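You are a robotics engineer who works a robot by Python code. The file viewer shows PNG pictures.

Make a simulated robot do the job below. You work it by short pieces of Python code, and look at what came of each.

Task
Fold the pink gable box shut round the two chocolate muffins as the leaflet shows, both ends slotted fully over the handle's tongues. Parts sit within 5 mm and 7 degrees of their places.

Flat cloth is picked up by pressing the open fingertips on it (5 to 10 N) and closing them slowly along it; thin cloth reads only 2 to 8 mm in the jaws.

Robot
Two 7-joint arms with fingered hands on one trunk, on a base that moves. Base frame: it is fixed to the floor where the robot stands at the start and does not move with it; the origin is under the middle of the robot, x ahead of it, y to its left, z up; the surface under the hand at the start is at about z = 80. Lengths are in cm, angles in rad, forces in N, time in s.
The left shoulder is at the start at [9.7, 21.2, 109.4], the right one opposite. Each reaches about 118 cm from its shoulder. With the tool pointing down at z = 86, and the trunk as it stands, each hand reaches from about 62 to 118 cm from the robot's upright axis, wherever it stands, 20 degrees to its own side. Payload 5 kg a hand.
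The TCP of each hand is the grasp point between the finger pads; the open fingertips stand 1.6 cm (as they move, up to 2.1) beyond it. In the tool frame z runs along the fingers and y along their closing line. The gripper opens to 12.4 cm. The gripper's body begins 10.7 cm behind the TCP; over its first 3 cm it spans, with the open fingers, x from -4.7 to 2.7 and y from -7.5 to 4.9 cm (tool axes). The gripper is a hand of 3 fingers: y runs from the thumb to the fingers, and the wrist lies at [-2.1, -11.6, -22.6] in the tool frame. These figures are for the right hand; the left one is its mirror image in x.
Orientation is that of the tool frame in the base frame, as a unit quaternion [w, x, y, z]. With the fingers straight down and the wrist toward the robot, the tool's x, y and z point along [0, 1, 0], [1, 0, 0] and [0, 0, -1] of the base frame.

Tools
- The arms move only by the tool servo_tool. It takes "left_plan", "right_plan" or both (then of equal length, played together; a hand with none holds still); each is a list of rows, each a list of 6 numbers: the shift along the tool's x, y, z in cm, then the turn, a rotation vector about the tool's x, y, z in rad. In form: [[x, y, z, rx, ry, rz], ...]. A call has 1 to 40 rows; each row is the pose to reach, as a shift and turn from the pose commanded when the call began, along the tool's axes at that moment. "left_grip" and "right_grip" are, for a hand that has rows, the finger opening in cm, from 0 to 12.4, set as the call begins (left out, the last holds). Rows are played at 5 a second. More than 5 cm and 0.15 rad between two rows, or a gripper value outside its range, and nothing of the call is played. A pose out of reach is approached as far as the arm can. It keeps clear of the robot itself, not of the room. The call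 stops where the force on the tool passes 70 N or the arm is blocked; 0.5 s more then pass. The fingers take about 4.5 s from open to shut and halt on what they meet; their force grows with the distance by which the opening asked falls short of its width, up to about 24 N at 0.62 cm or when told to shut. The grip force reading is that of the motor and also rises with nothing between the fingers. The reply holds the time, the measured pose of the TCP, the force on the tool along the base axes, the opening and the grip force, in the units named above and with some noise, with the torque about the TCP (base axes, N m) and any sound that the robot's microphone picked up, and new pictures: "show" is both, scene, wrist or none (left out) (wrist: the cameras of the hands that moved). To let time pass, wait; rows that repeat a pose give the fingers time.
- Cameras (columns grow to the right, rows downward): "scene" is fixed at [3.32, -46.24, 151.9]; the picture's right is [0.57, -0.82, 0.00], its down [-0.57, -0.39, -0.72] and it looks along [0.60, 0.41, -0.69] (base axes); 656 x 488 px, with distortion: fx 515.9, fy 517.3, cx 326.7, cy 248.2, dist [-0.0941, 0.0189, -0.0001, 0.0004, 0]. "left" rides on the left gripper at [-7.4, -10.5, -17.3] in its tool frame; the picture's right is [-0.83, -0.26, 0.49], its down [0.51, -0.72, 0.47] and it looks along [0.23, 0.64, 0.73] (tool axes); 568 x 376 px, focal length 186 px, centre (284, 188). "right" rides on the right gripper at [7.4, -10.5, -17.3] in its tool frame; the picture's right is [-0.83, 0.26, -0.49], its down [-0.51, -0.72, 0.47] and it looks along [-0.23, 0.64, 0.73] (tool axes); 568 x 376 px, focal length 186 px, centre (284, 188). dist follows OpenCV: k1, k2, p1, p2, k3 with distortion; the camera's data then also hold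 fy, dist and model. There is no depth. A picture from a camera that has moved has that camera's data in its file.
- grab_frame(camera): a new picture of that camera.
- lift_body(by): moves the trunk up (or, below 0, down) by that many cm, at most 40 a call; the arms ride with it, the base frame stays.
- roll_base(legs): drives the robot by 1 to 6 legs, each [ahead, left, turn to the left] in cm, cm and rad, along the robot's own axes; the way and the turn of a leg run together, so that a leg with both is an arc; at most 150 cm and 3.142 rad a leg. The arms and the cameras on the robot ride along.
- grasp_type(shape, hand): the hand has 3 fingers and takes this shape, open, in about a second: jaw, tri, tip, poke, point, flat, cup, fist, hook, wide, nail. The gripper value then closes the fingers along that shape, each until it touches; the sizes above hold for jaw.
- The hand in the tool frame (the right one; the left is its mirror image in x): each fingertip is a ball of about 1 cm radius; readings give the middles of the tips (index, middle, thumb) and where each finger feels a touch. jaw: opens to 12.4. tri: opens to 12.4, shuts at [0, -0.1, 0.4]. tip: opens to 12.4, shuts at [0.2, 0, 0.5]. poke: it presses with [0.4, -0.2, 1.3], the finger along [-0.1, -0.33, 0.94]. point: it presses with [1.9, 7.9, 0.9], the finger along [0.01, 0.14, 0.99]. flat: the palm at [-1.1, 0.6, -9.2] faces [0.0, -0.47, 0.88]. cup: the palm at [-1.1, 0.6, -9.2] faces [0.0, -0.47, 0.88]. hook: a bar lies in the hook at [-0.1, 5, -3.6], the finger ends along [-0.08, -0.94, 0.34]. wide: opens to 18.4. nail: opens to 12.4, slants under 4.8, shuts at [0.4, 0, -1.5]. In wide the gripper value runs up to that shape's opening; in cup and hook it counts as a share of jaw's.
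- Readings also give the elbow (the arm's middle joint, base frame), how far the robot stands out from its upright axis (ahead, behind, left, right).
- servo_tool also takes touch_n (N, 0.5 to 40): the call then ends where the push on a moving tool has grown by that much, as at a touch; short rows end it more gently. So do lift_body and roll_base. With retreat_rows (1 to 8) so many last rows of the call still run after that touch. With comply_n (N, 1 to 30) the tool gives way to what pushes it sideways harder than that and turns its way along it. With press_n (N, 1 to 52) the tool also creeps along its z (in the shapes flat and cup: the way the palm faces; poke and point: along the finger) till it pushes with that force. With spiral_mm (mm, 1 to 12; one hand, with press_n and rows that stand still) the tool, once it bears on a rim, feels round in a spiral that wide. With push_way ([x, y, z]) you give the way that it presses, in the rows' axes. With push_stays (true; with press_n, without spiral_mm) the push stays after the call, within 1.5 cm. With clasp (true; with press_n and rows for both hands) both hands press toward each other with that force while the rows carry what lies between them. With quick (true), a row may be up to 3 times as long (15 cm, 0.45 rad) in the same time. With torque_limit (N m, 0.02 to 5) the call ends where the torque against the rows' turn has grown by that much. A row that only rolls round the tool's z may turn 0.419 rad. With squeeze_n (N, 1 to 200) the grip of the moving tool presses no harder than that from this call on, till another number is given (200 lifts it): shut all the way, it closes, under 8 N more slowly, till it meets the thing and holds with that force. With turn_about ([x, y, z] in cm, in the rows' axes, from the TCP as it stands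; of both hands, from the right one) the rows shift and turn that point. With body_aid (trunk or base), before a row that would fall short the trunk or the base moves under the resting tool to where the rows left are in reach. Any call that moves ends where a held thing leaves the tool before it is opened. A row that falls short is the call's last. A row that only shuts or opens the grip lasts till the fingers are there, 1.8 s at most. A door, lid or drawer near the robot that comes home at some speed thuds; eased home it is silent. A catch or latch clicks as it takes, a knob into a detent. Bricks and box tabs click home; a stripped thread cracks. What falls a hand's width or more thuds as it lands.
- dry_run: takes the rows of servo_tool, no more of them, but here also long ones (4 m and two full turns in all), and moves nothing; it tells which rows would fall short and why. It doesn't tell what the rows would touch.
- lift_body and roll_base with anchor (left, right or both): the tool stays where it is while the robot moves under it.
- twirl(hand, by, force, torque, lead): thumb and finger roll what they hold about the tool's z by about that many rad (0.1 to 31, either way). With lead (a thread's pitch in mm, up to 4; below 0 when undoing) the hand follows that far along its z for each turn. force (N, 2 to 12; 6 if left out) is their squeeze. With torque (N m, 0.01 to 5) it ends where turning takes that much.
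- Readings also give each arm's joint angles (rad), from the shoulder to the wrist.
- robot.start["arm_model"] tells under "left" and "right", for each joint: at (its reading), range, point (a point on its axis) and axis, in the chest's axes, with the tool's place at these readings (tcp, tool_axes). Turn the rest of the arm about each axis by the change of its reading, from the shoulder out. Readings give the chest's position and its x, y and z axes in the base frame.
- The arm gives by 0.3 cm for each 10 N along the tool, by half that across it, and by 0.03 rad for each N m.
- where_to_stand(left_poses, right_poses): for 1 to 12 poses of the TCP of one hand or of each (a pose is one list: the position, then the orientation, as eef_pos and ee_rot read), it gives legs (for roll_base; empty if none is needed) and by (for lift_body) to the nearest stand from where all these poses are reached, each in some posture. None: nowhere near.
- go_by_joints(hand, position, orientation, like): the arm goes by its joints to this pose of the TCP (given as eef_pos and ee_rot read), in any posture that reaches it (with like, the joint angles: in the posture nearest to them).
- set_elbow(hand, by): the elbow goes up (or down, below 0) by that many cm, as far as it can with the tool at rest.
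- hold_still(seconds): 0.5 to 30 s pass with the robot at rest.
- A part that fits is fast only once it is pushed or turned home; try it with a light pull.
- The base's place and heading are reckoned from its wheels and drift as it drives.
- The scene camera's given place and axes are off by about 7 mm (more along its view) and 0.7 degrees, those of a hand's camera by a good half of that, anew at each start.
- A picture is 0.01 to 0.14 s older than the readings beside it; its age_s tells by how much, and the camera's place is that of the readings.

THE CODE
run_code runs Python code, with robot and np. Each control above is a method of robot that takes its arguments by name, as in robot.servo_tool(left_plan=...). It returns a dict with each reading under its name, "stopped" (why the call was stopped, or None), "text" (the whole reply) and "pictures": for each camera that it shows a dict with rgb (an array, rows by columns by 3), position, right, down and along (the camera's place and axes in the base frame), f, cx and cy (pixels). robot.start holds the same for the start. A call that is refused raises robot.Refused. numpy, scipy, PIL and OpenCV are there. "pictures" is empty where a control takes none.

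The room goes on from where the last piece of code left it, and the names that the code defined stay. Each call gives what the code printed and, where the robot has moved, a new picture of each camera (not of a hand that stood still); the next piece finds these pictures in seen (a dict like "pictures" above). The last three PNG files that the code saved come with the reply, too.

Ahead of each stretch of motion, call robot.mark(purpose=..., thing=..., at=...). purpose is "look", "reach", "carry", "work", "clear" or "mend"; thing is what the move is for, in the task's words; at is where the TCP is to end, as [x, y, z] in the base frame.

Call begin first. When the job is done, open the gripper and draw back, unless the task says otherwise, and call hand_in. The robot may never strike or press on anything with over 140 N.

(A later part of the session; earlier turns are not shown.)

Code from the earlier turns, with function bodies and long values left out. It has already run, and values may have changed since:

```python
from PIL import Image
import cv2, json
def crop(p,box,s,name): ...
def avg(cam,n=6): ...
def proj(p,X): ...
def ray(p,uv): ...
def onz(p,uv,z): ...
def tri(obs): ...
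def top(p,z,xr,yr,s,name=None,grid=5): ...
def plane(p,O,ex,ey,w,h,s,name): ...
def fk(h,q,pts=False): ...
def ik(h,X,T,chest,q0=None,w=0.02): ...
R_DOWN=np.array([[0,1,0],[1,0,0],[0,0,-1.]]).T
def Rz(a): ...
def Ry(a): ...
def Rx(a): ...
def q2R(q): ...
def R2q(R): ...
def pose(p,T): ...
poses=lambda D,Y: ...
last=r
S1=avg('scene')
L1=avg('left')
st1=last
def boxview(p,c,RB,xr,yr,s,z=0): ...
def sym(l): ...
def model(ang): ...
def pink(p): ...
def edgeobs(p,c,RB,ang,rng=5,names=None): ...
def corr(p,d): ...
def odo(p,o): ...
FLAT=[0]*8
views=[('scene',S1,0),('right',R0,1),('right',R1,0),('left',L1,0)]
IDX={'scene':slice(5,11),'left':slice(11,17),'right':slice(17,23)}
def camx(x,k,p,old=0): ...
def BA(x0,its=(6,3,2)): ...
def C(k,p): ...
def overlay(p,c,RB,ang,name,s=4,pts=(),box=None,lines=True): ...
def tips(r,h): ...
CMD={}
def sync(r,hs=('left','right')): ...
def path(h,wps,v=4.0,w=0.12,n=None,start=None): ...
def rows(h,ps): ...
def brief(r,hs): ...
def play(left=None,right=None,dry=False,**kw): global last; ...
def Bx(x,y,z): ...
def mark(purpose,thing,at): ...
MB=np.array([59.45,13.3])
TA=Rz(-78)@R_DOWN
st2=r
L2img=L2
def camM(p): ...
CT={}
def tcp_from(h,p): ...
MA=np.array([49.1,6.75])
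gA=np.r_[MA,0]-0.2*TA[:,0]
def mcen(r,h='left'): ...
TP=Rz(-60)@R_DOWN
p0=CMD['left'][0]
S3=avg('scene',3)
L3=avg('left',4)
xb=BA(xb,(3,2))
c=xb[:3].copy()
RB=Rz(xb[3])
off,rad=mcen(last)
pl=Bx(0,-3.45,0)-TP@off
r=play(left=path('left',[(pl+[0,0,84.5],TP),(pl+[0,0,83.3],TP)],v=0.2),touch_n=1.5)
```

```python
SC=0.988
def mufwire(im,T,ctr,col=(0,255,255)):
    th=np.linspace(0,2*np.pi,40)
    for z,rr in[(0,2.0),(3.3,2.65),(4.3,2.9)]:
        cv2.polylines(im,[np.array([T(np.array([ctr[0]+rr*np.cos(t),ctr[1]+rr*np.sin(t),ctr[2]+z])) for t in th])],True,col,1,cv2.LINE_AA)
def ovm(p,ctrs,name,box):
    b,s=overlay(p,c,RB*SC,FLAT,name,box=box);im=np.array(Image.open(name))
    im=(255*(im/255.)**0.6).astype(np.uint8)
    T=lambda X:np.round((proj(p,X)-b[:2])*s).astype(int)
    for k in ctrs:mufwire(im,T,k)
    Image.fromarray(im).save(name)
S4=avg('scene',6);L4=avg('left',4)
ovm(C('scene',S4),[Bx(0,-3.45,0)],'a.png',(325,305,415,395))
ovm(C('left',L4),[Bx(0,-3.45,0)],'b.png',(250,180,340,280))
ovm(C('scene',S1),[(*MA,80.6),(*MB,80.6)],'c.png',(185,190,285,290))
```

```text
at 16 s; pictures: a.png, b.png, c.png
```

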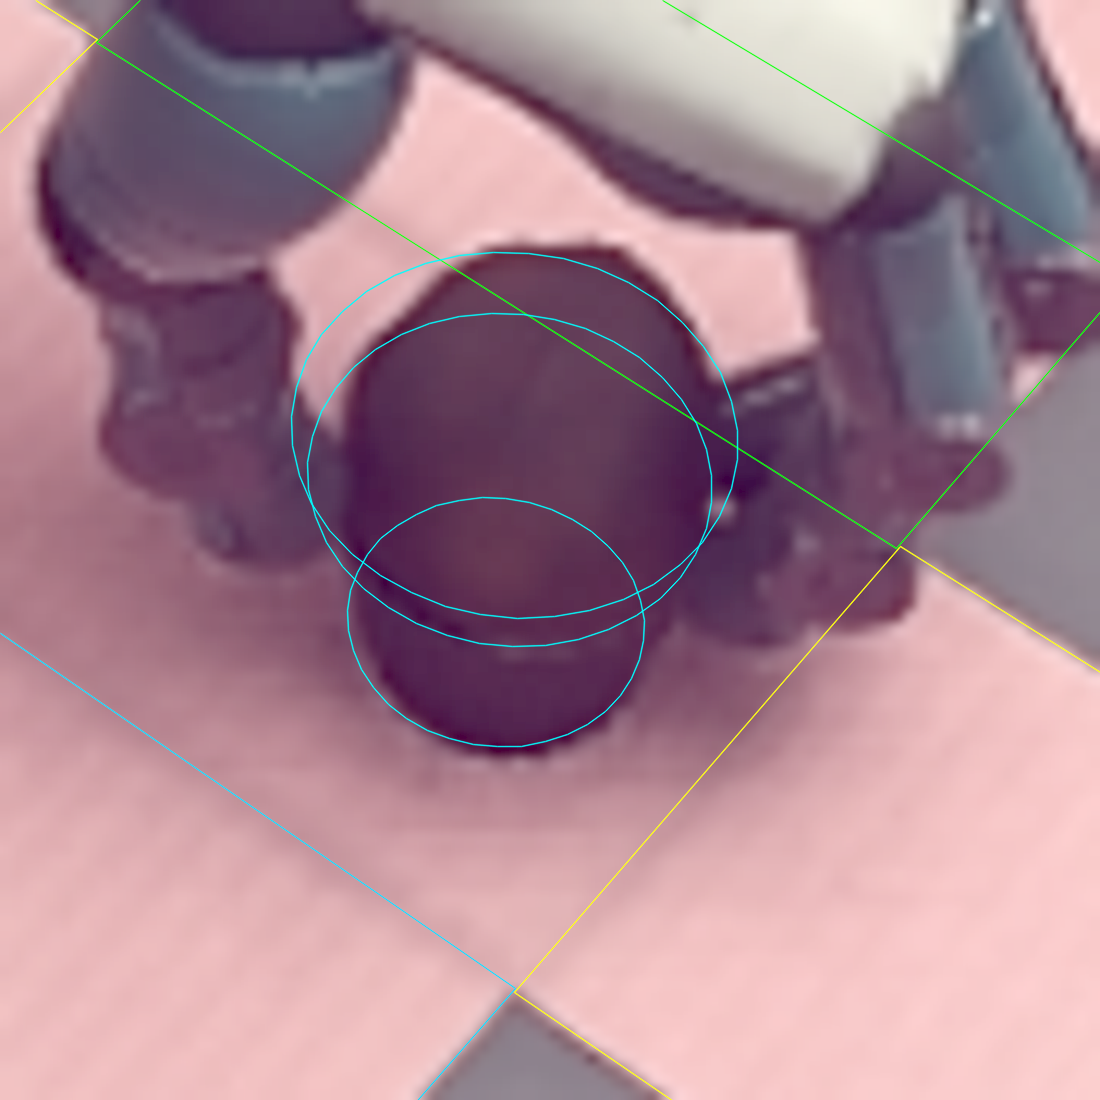

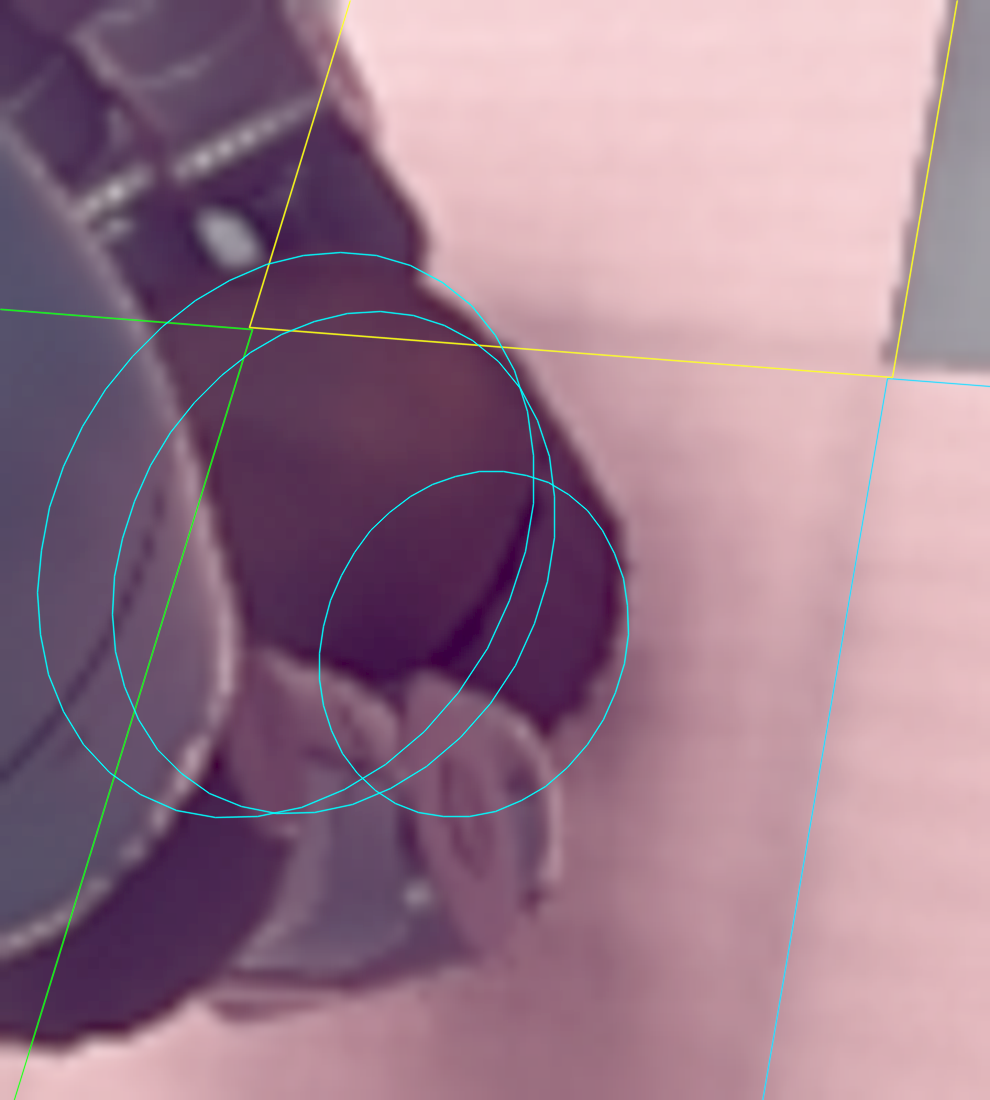

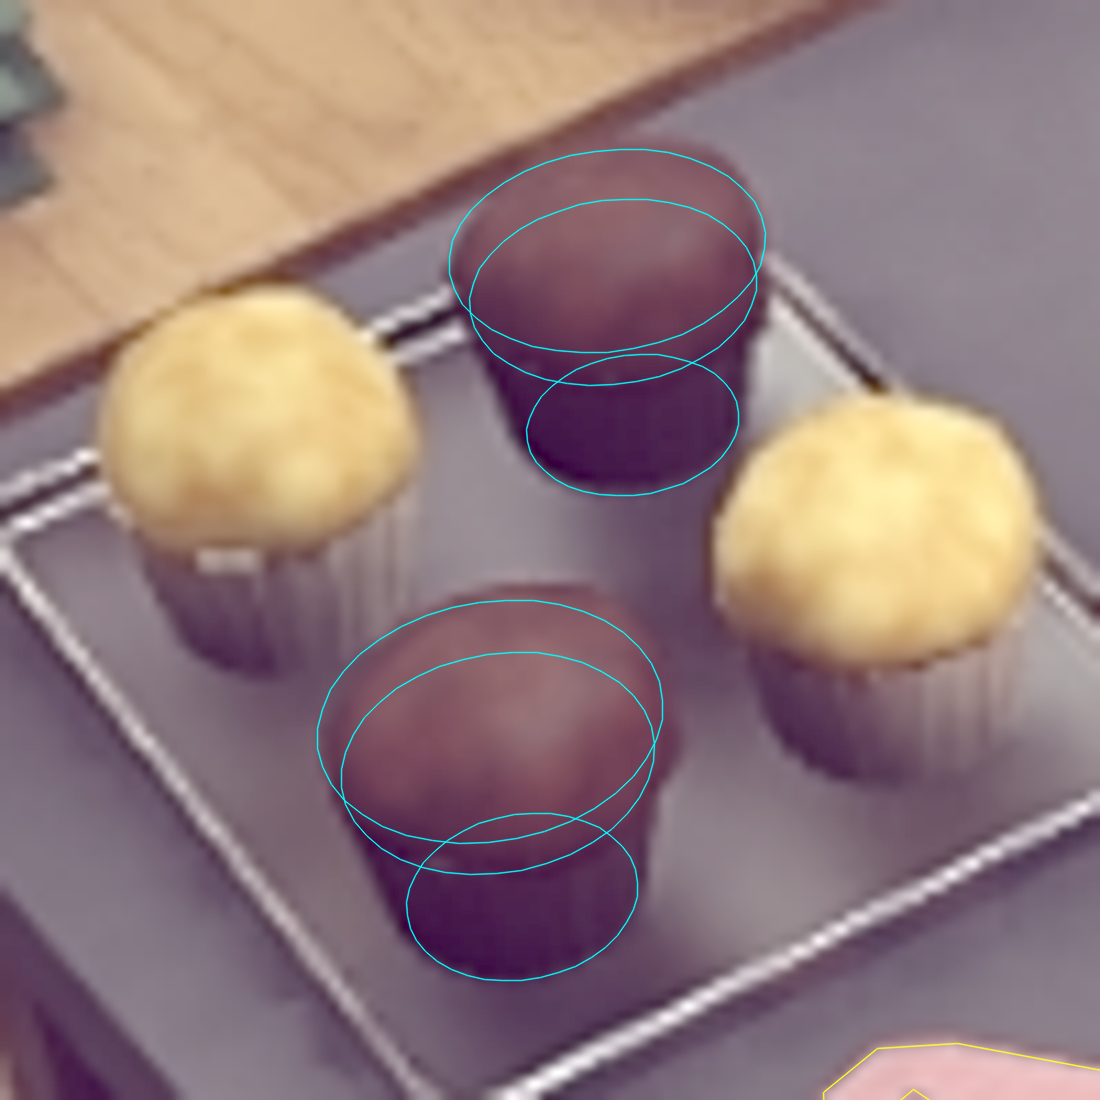

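```python
p0=CMD['left'][0]
mark('clear','first chocolate muffin',p0+[0,0,6])
r=play(left=[CMD['left']]*2,left_grip=8.2)
TB=Rz(-68)@R_DOWN;MB=np.array([59.45,13.35]);gB=np.r_[MB,0]-0.3*TB[:,0]
mark('reach','second chocolate muffin',gB+[0,0,83.8])
r=play(left=path('left',[(p0+[0,0,4],TP),(p0+[1.5,5,8],TP),(gB+[-1.5,-5,92],TB),(gB+[0,0,89],TB)],v=3.2))
S5=avg('scene',6);L5=avg('left',4)
ovm(C('scene',S5),[Bx(0,-3.45,0)],'a.png',(325,305,415,395))
ovm(C('left',L5),[Bx(0,-3.45,0),(*MB,80.6)],'b.png',(220,90,400,300))
print(tcp_from('left',L5)[0],CMD['left'][0])
```

```text
t 17.6 stopped None ["left joints allow a turn about the tool's z of: [2.967, -1.396]"]
  left pos [46.98, -24.26, 83.83] box [-0.38 -3.69  3.35] F [-0.7, 0.8, 0.4] M [-0.01, 0.01, 0.01] gap 8.26 gf 0.1 tips [[-0.89, 4.95, 0.5], [1.5, 4.98, 0.51], [-0.03, -5.24, 0.41]] q [1.595, 0.389, -0.789, 1.702, 1.028, -1.438, -0.024]
t 21.1 stopped None ["left joints allow a turn about the tool's z of: [1.222, -4.014]"]
  left pos [59.12, 13.17, 89.35] box [ 8.64 34.61  8.87] F [0.3, 0.0, 0.9] M [0.04, 0.01, -0.02] gap 8.27 gf 0.0 tips [[-0.89, 4.95, 0.5], [1.5, 4.98, 0.51], [-0.03, -5.24, 0.41]] q [1.695, 0.695, -0.536, 1.239, 1.415, -1.606, -0.792]
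[59.07 13.16 89.52] [59.17 13.24 89.  ]
at 21 s; pictures: scene, left, a.png, b.png
```

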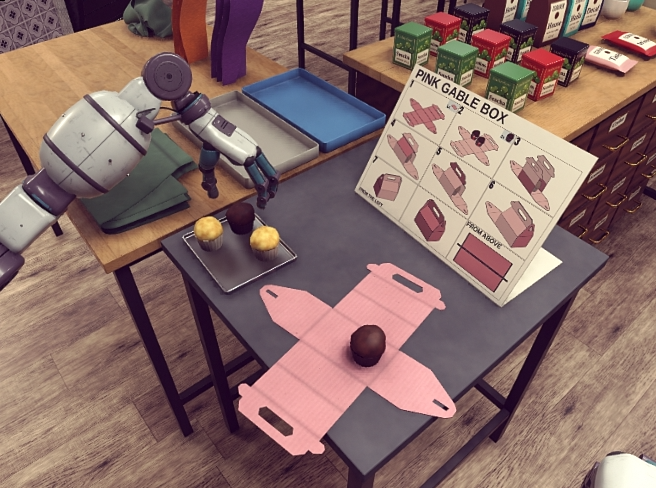

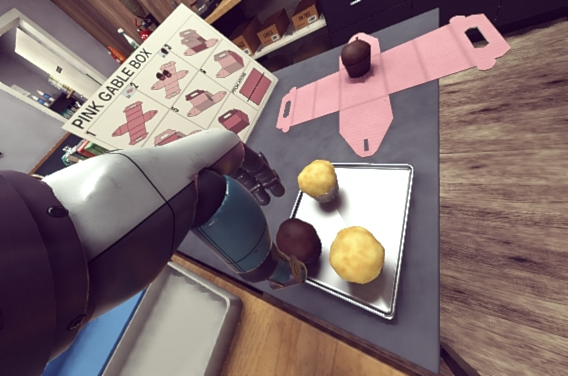

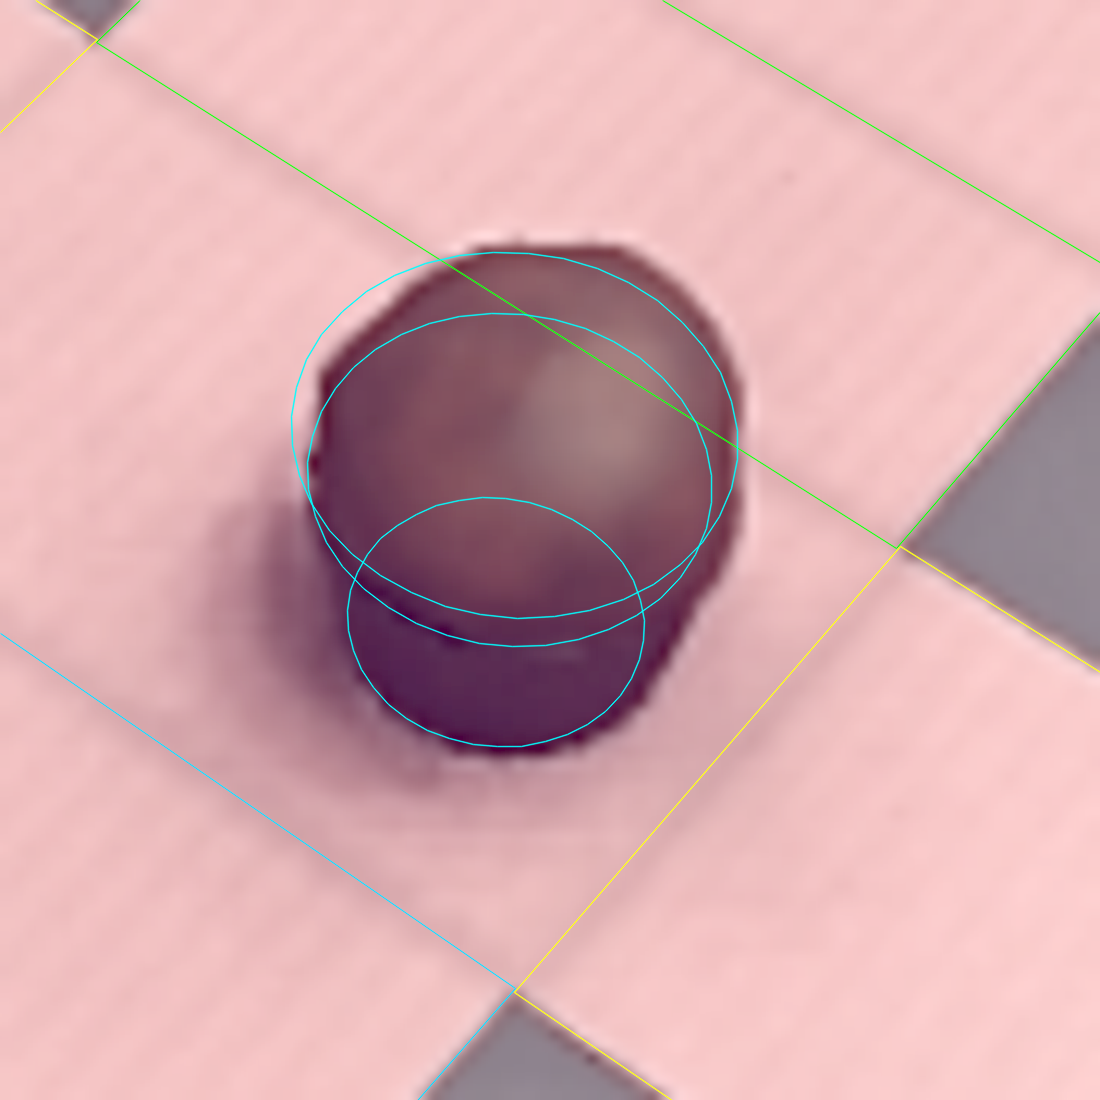

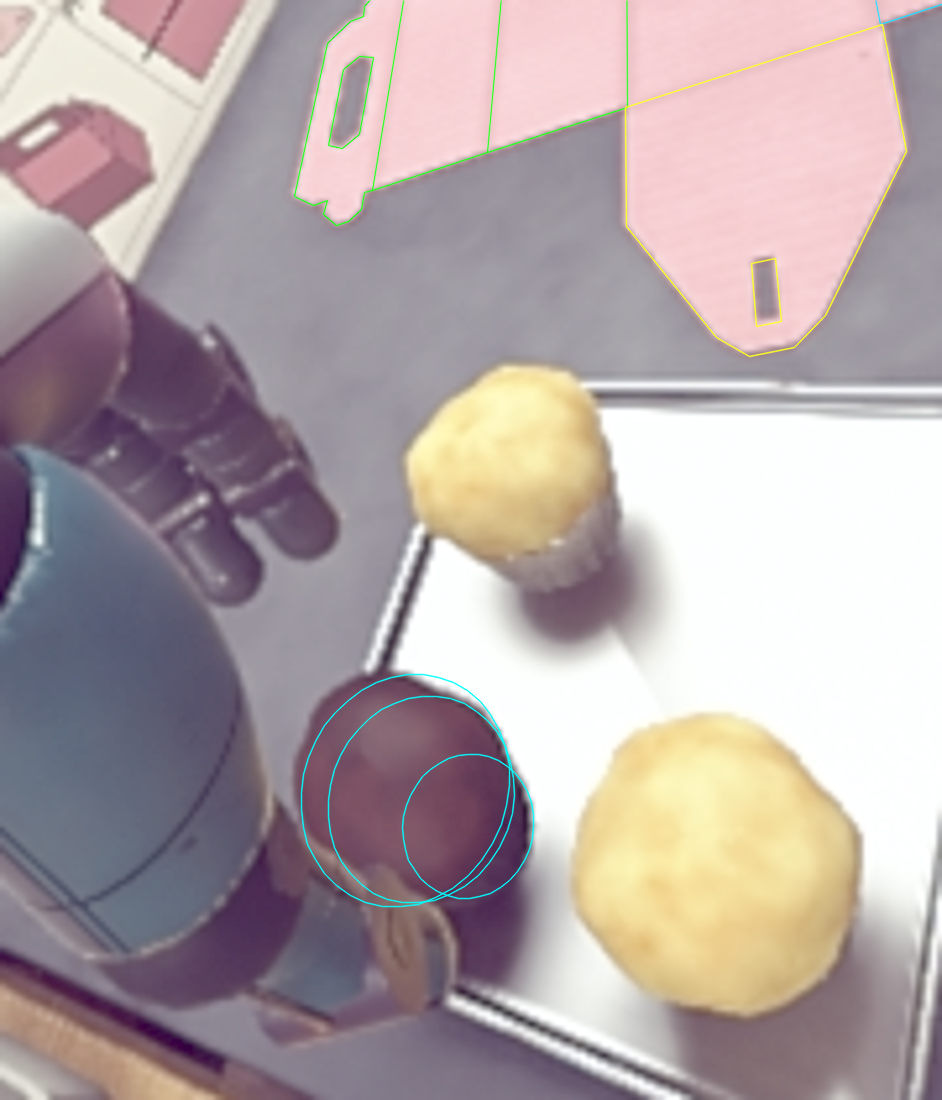

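```python
views.append(('left',L5,0))
r=play(left=path('left',[(gB+[0.05,0,83.8],TB)],v=1.5),touch_n=6)
assert not r['stopped']
r=play(left=[CMD['left']]*3,left_grip=0,squeeze_n=2.5)
sync(r,['left'])
off,rad=mcen(r);print(off,rad)
assert r['left_gripper_force']>1.5
TP=Rz(-33)@R_DOWN
pl=Bx(0,3.45,0)-TP@off;pl[2]=0
mark('carry','second chocolate muffin',pl+[0,0,83.7])
p0=CMD['left'][0]
r=play(left=path('left',[(p0+[0,0,4],TB),(p0+[-1.5,-2.5,8],TB),(p0+[-6,-14,8],Rz(-52)@R_DOWN),(pl+[0.6,2,88],TP),(pl+[0,0,84.7],TP)],v=2.2))
S6=avg('scene',3);L6=avg('left',3)
ovm(C('scene',S6),[Bx(0,-3.45,0),Bx(0,3.45,1)],'a.png',(295,280,415,395))
ovm(C('left',L6),[Bx(0,-3.45,0),Bx(0,3.45,1)],'b.png',(250,160,380,290))
```

```text
t 23.6 stopped None ["left joints allow a turn about the tool's z of: [1.92, -3.84]"]
  left pos [59.33, 13.17, 84.11] box [ 8.85 34.63  3.63] F [0.1, -0.3, 0.1] M [0.03, 0.03, 0.01] gap 8.27 gf 0.1 tips [[-0.89, 4.95, 0.5], [1.5, 4.98, 0.51], [-0.03, -5.24, 0.41]] q [1.637, 0.702, -0.555, 1.234, 1.415, -1.539, -0.829]
t 25.7 stopped None ['left_touch: [[-0.68, 2.32, 0.42], [1.21, 2.2, 0.35], [0.19, -2.94, 0.34]]', "left joints allow a turn about the tool's z of: [1.92, -3.84]"]
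  left pos [59.32, 13.16, 84.13] box [ 8.84 34.61  3.65] F [0.8, 1.4, -1.2] M [0.0, 0.02, -0.03] gap 4.8 gf 2.5 tips [[-0.88, 3.1, 0.48], [1.54, 3.08, 0.55], [-0.03, -3.91, 0.43]] q [1.635, 0.702, -0.555, 1.234, 1.415, -1.539, -0.831]
[ 0.11 -0.25  0.  ] 2.6893011277210292
t 30.0 stopped None ['left_touch: [[-0.71, 2.08, 0.32], [1.36, 2.15, 0.27], [0.17, -2.93, 0.33]]', "left joints allow a turn about the tool's z of: [3.316, -2.443]"]
  left pos [48.15, -17.48, 84.62] box [0.23 3.16 4.14] F [-0.7, 0.2, -0.3] M [-0.07, 0.0, 0.0] gap 4.62 gf 3.0 tips [[-1.0, 2.92, 0.49], [1.52, 2.99, 0.51], [0.02, -3.81, 0.39]] q [1.559, 0.483, -0.766, 1.838, 0.787, -1.52, 0.417]
at 30 s; pictures: scene, left, a.png, b.png
```

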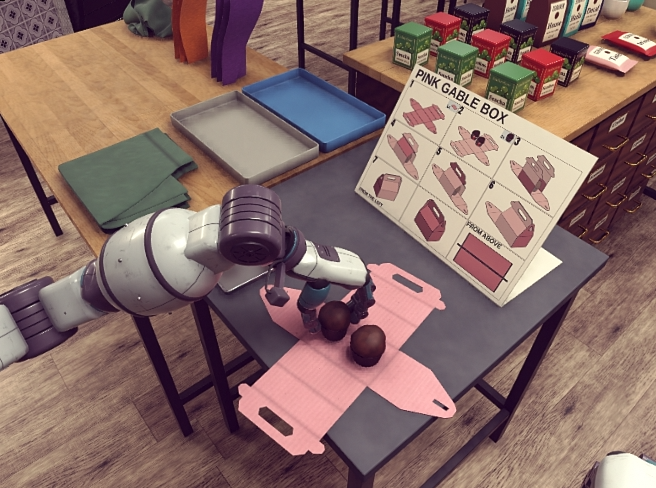

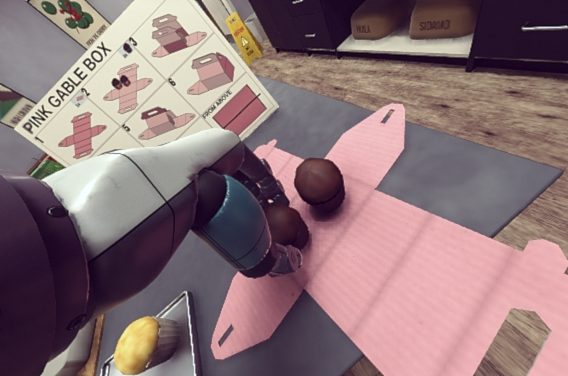

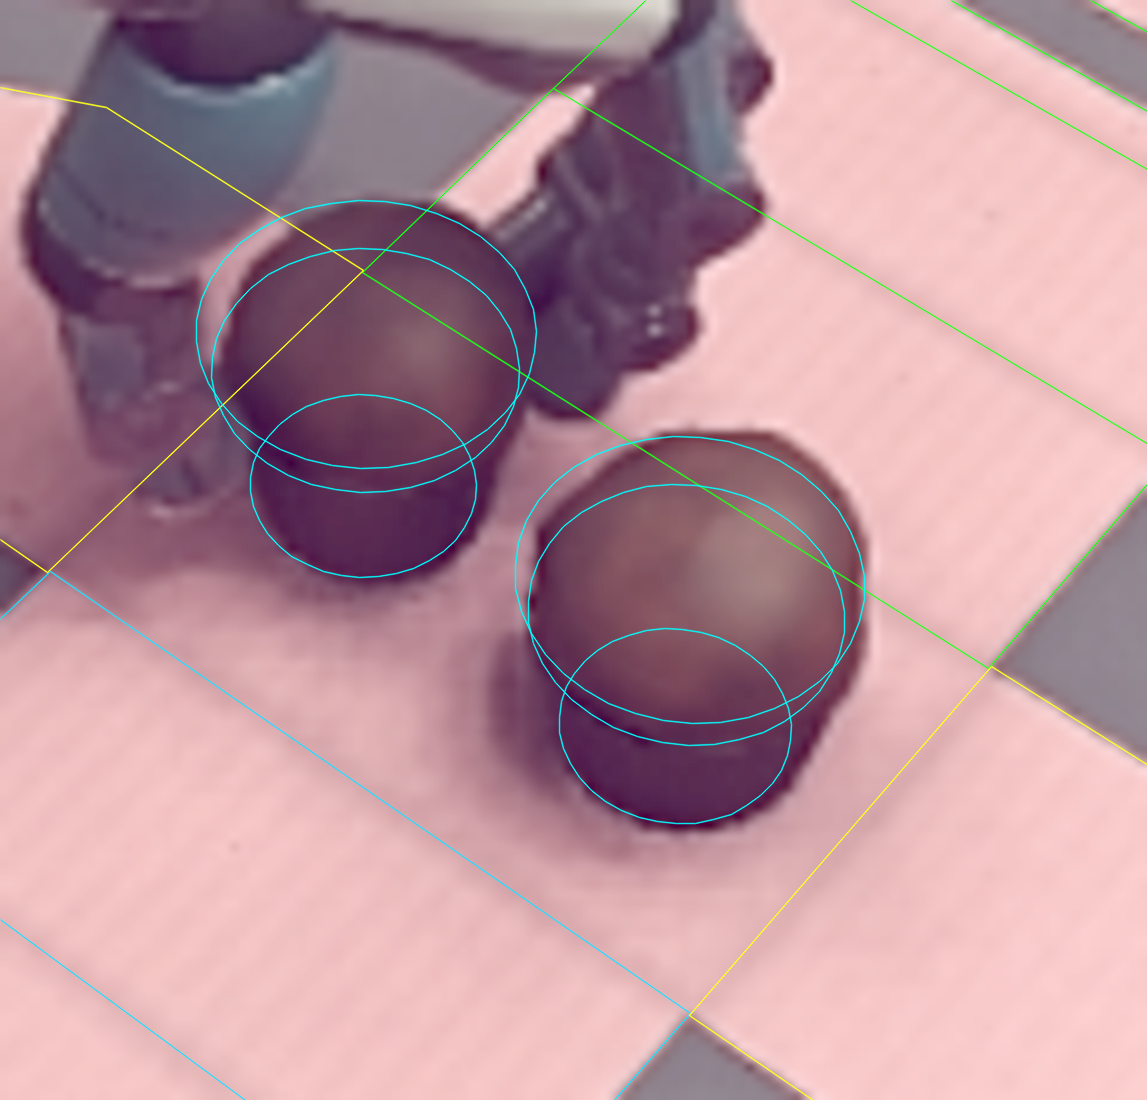

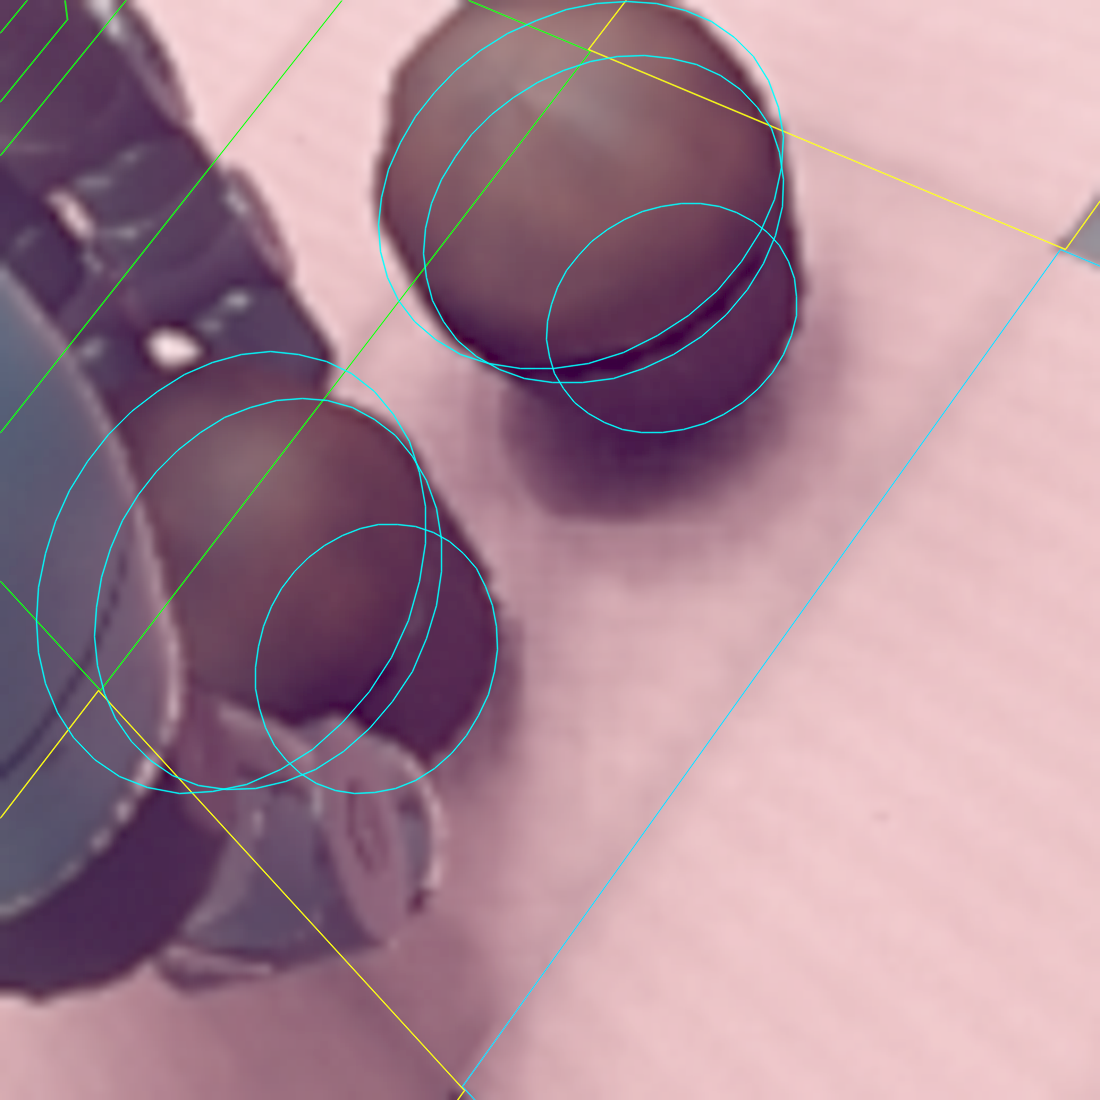

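```python
sync(last,['left'])
r=play(left=path('left',[(pl+[0,0.12,83.92],TP)],v=0.25),touch_n=1.5)
mark('clear','second chocolate muffin',CMD['left'][0]+[0,0,7])
r=play(left=[CMD['left']]*1,left_grip=7.5)
```

```text
t 31.1 stopped None ['left_touch: [[-0.71, 2.04, 0.36], [1.32, 2.08, 0.25], [0.22, -2.91, 0.39]]', "left joints allow a turn about the tool's z of: [3.316, -2.443]"]
  left pos [48.0, -17.14, 83.86] box [0.05 3.49 3.38] F [0.1, -0.7, -0.9] M [0.03, -0.01, 0.02] gap 4.62 gf 2.9 tips [[-1.0, 2.92, 0.49], [1.52, 2.99, 0.51], [0.02, -3.81, 0.39]] q [1.55, 0.487, -0.764, 1.834, 0.792, -1.518, 0.414]
t 32.5 stopped None ["left joints allow a turn about the tool's z of: [3.316, -2.443]"]
  left pos [48.04, -17.14, 83.88] box [0.09 3.49 3.4 ] F [0.5, 0.3, 0.4] M [-0.01, 0.0, -0.02] gap 7.57 gf 0.1 tips [[-0.92, 4.68, 0.55], [1.47, 4.67, 0.53], [-0.04, -4.88, 0.35]] q [1.552, 0.485, -0.764, 1.833, 0.794, -1.518, 0.414]
at 33 s; pictures: scene, left
```

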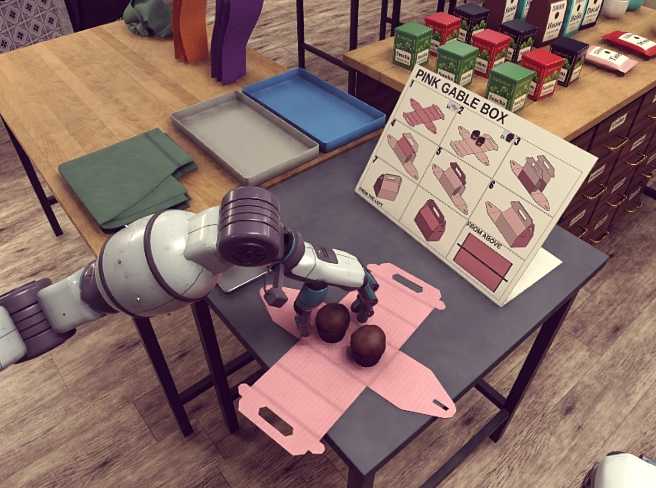

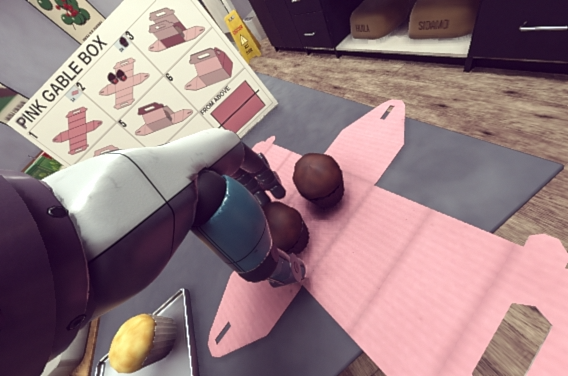

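```python
sync(last,['left']);p0=CMD['left'][0]
TD=RB@R_DOWN
mark('clear','second chocolate muffin',Bx(3,3,10))
r=play(left=path('left',[(p0+[0,0,4],TP),(Bx(3,3,10),Rz(-25)@R_DOWN)],v=2.2))
mark('reach','far handle of the pink gable box',Bx(19.53,0.4,0))
r=robot.grasp_type(shape='nail',hand='left');last=r;brief(r,['left'])
r=play(left=path('left',[(Bx(15,1,8.5),TD),(Bx(19.53,0.4,1.5),TD)],v=1.6),left_grip=2.3)
S7=avg('scene',5);L7=avg('left',5)
views.append(('left',L7,0));views.append(('left',L6,0));xb=BA(xb,(3,2));print(xb[:5],xb[4]);c=xb[:3].copy();RB=Rz(xb[3]);SC=xb[4]
print(overlay(C('scene',S7),c,RB*SC,FLAT,'a.png',pts=[(*t,.75) for t in tips(r,'left')],box=(340,200,470,330)))
print(overlay(C('left',L7),c,RB*SC,FLAT,'b.png',pts=[(*t,.75) for t in tips(r,'left')],box=(220,160,360,290)))
```

```text
t 33.7 stopped None ["left joints allow a turn about the tool's z of: [3.316, -2.793]"]
  left pos [51.02, -17.95, 90.56] box [ 3.13  2.93 10.08] F [0.2, 0.0, -0.2] M [0.0, 0.01, 0.03] gap 7.55 gf 0.1 tips [[-0.92, 4.68, 0.55], [1.47, 4.67, 0.53], [-0.04, -4.84, 0.41]] q [1.663, 0.421, -0.75, 1.766, 0.75, -1.634, 0.524]
t 34.6 stopped None []
  left pos [50.86, -17.9, 90.59] box [ 2.97  2.96 10.11] F [-0.3, 0.0, 0.9] M [-0.04, 0.0, -0.01] gap 12.16 gf 0.1 tips [[-0.13, 6.87, 0.37], [1.28, -0.43, -5.1], [-0.01, -7.17, 0.24]] q [1.662, 0.422, -0.75, 1.77, 0.747, -1.632, 0.524]
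t 37.7 stopped None ["left joints allow a turn about the tool's z of: [1.571, -1.396]"]
  left pos [67.17, -21.72, 81.97] box [19.53  0.5   1.49] F [-0.4, 0.0, -0.6] M [0.02, 0.02, -0.02] gap 2.38 gf 0.1 tips [[-0.5, 2.08, -1.47], [1.3, -0.48, -5.69], [-0.27, -2.3, -1.59]] q [1.754, 0.195, -0.845, 1.194, 0.487, -1.422, 0.663]
[186, 116, 175, 180, 147, 111, 178, 31, 99] 39.390711196828725 sd [0.02 0.02 0.23 0.04 0.  ]
[ 47.66 -20.57  80.5   -4.71   0.99] 0.9879803402210715
((340, 200, 470, 330), 8.461538461538462)
((220, 160, 360, 290), 8.461538461538462)
at 38 s; pictures: scene, left, a.png, b.png
```

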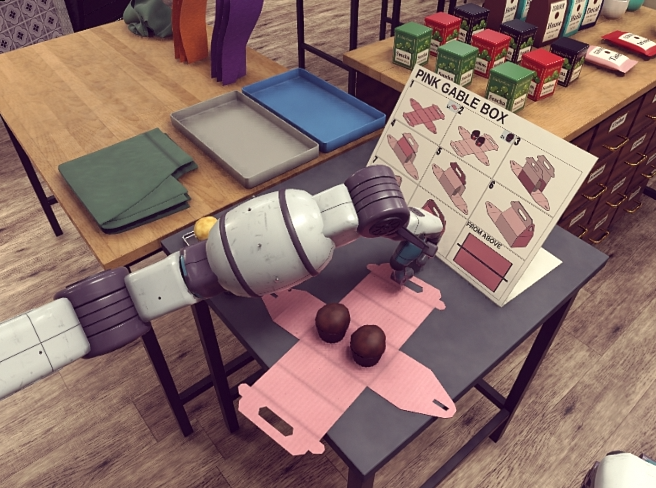

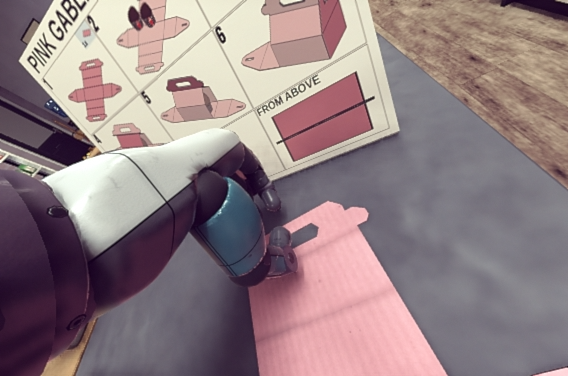

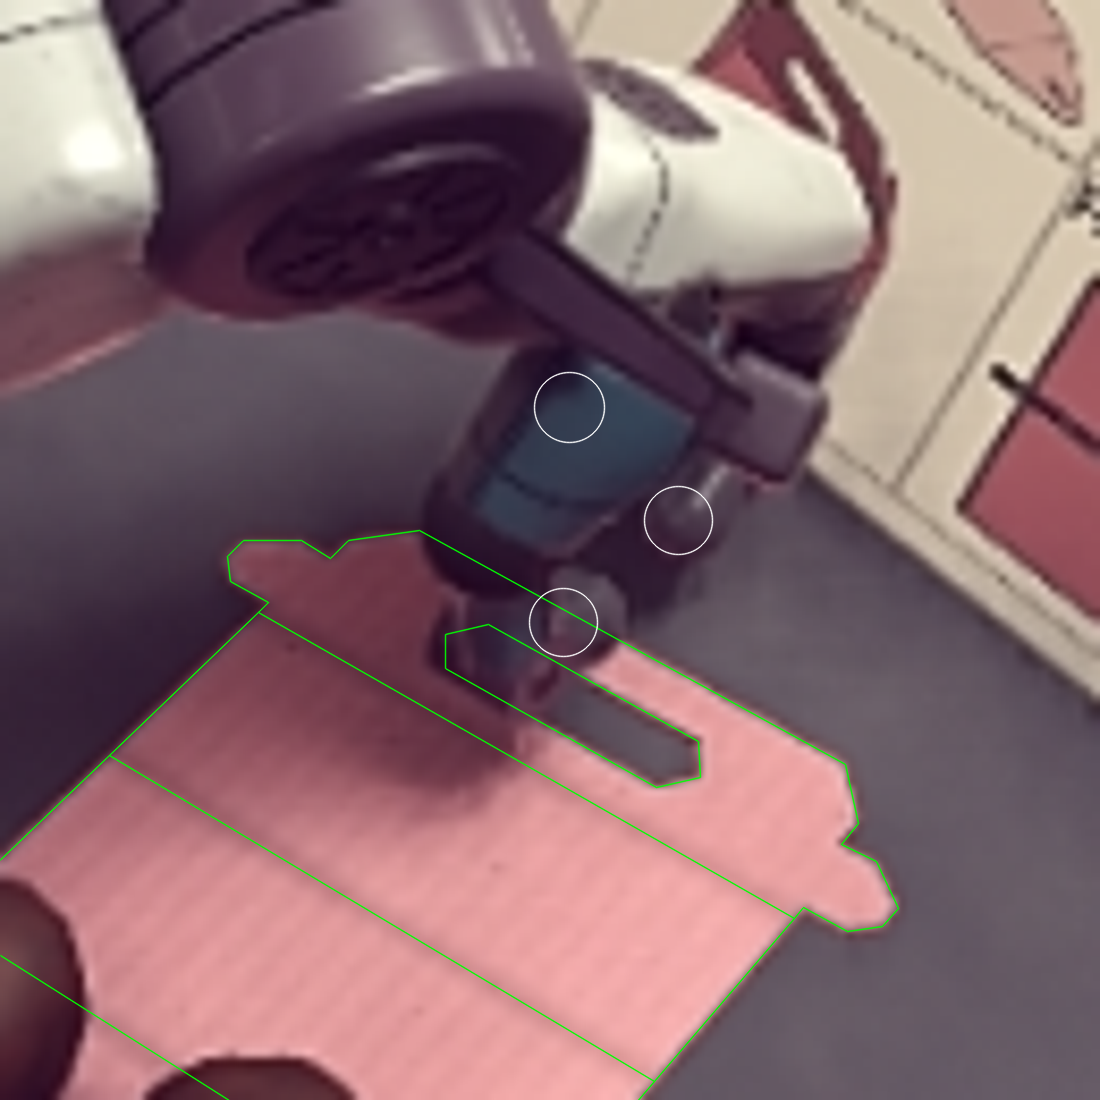

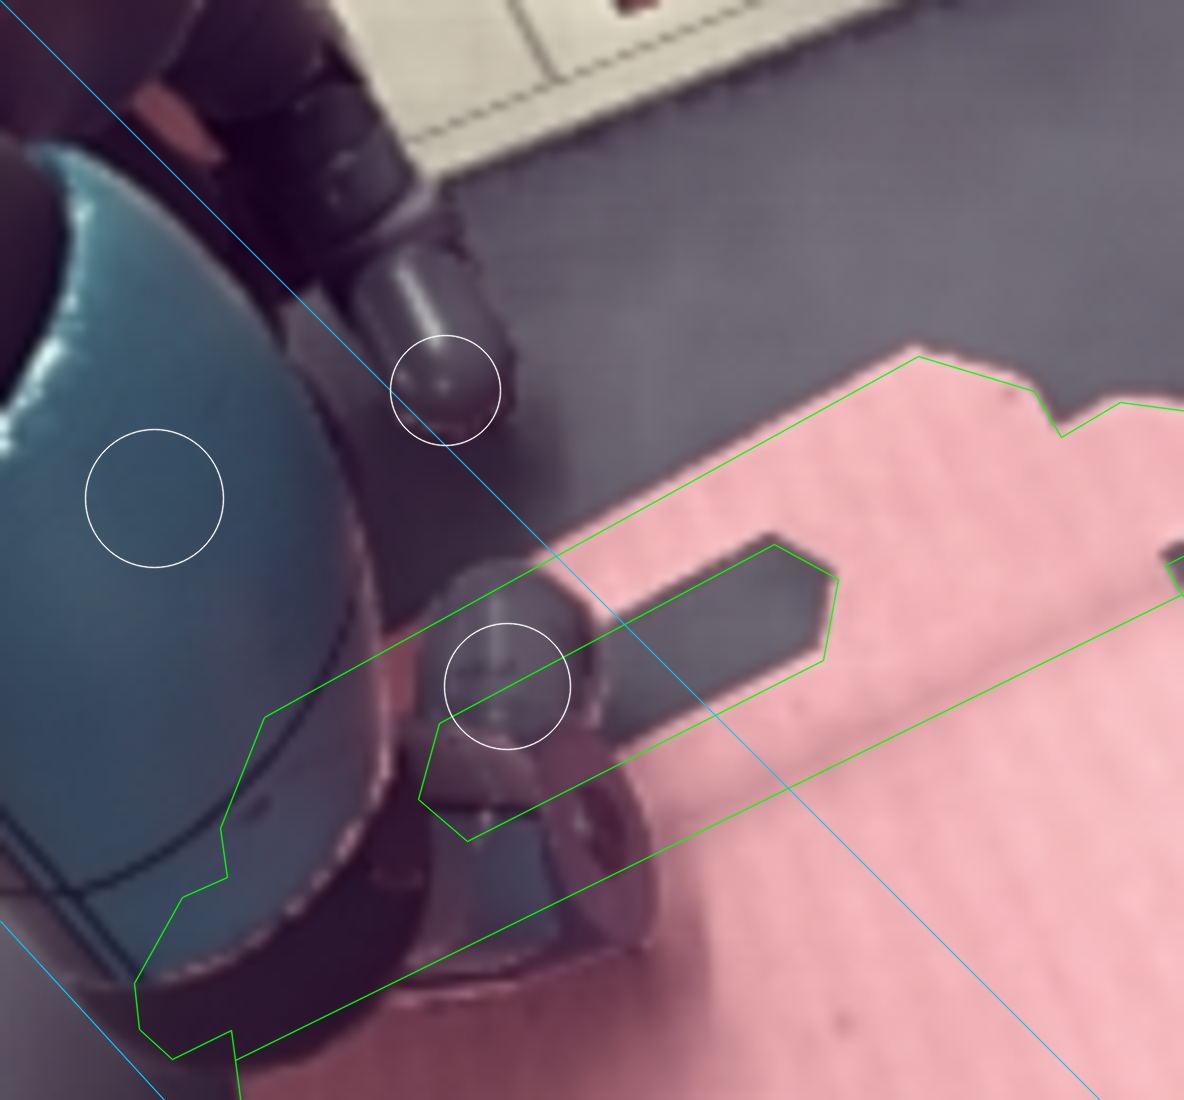

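```python
crop(L7,(120,0,400,180),4.4,'c.png')
r=play(left=path('left',[(Bx(19.82,0.4,0.3),TD)],v=0.6),touch_n=2)
r=play(left=[CMD['left']]*10,press_n=3)
print(r['left_mean force'])
S8=avg('scene',5);L8=avg('left',5)
def look(r,hs=('left',),ang=FLAT,boxes={},lines=True,n=3):
    global PIC
    PIC={}
    for k,nm in zip(('scene','left','right'),'abc'):
        if k!='scene' and k not in hs: continue
        PIC[k]=C(k,avg(k,n));pts=[(*t,.75) for h in('left','right') for t in tips(r,h)] if lines else []
        print(k,overlay(PIC[k],c,RB*SC,ang,nm+'.png',pts=pts,box=boxes.get(k),lines=lines))
look(r,boxes={'scene':(340,200,470,330),'left':(220,160,360,290)})
```

```text
t 38.7 stopped None ["left joints allow a turn about the tool's z of: [1.396, -1.396]"]
  left pos [67.49, -21.78, 80.86] box [19.86  0.42  0.36] F [0.5, 0.5, 0.6] M [0.0, 0.01, -0.02] gap 2.38 gf 0.1 tips [[-0.5, 2.08, -1.47], [1.3, -0.48, -5.69], [-0.27, -2.3, -1.59]] q [1.744, 0.194, -0.846, 1.18, 0.48, -1.403, 0.661]
  resync left [ 0.09  0.19 -1.27]
t 41.0 stopped None ["left joints allow a turn about the tool's z of: [1.396, -1.396]"]
  left pos [67.54, -21.6, 79.53] box [19.89  0.6  -0.97] F [-0.6, 0.0, 0.4] M [0.01, 0.02, 0.0] gap 2.38 gf 0.0 tips [[-0.5, 2.08, -1.47], [1.3, -0.48, -5.69], [-0.27, -2.3, -1.59]] q [1.731, 0.194, -0.848, 1.173, 0.473, -1.388, 0.661]
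[-0.04, -0.13, 0.11]
scene ((340, 200, 470, 330), 8.461538461538462)
Traceback (most recent call last):
  File "code21", line 14, in <module>
    look(r,boxes={'scene':(340,200,470,330),'left':(220,160,360,290)})
    ~~~~^^^^^^^^^^^^^^^^^^^^^^^^^^^^^^^^^^^^^^^^^^^^^^^^^^^^^^^^^^^^^^
  File "code21", line 13, in look
    print(k,overlay(PIC[k],c,RB*SC,ang,nm+'.png',pts=pts,box=boxes.get(k),lines=lines))
            ~~~~~~~^^^^^^^^^^^^^^^^^^^^^^^^^^^^^^^^^^^^^^^^^^^^^^^^^^^^^^^^^^^^^^^^^^^
  File "code10", line 89, in overlay
    rr=X[3] if len(X)>3 else 1;X=np.array(X[:3]);cv2.circle(im,T(X),int(s*p['f']*rr/((X-p['position'])@p['along'])),(255,255,255),1,cv2.LINE_AA)
                                                 ~~~~~~~~~~^^^^^^^^^^^^^^^^^^^^^^^^^^^^^^^^^^^^^^^^^^^^^^^^^^^^^^^^^^^^^^^^^^^^^^^^^^^^^^^^^^^^^
cv2.error: OpenCV(4.12.0) /io/opencv/modules/imgproc/src/drawing.cpp:1912: error: (-215:Assertion failed) radius >= 0 && thickness <= MAX_THICKNESS && 0 <= shift && shift <= XY_SHIFT in function 'circle'
at 41 s; pictures: scene, left, c.png, a.png
```

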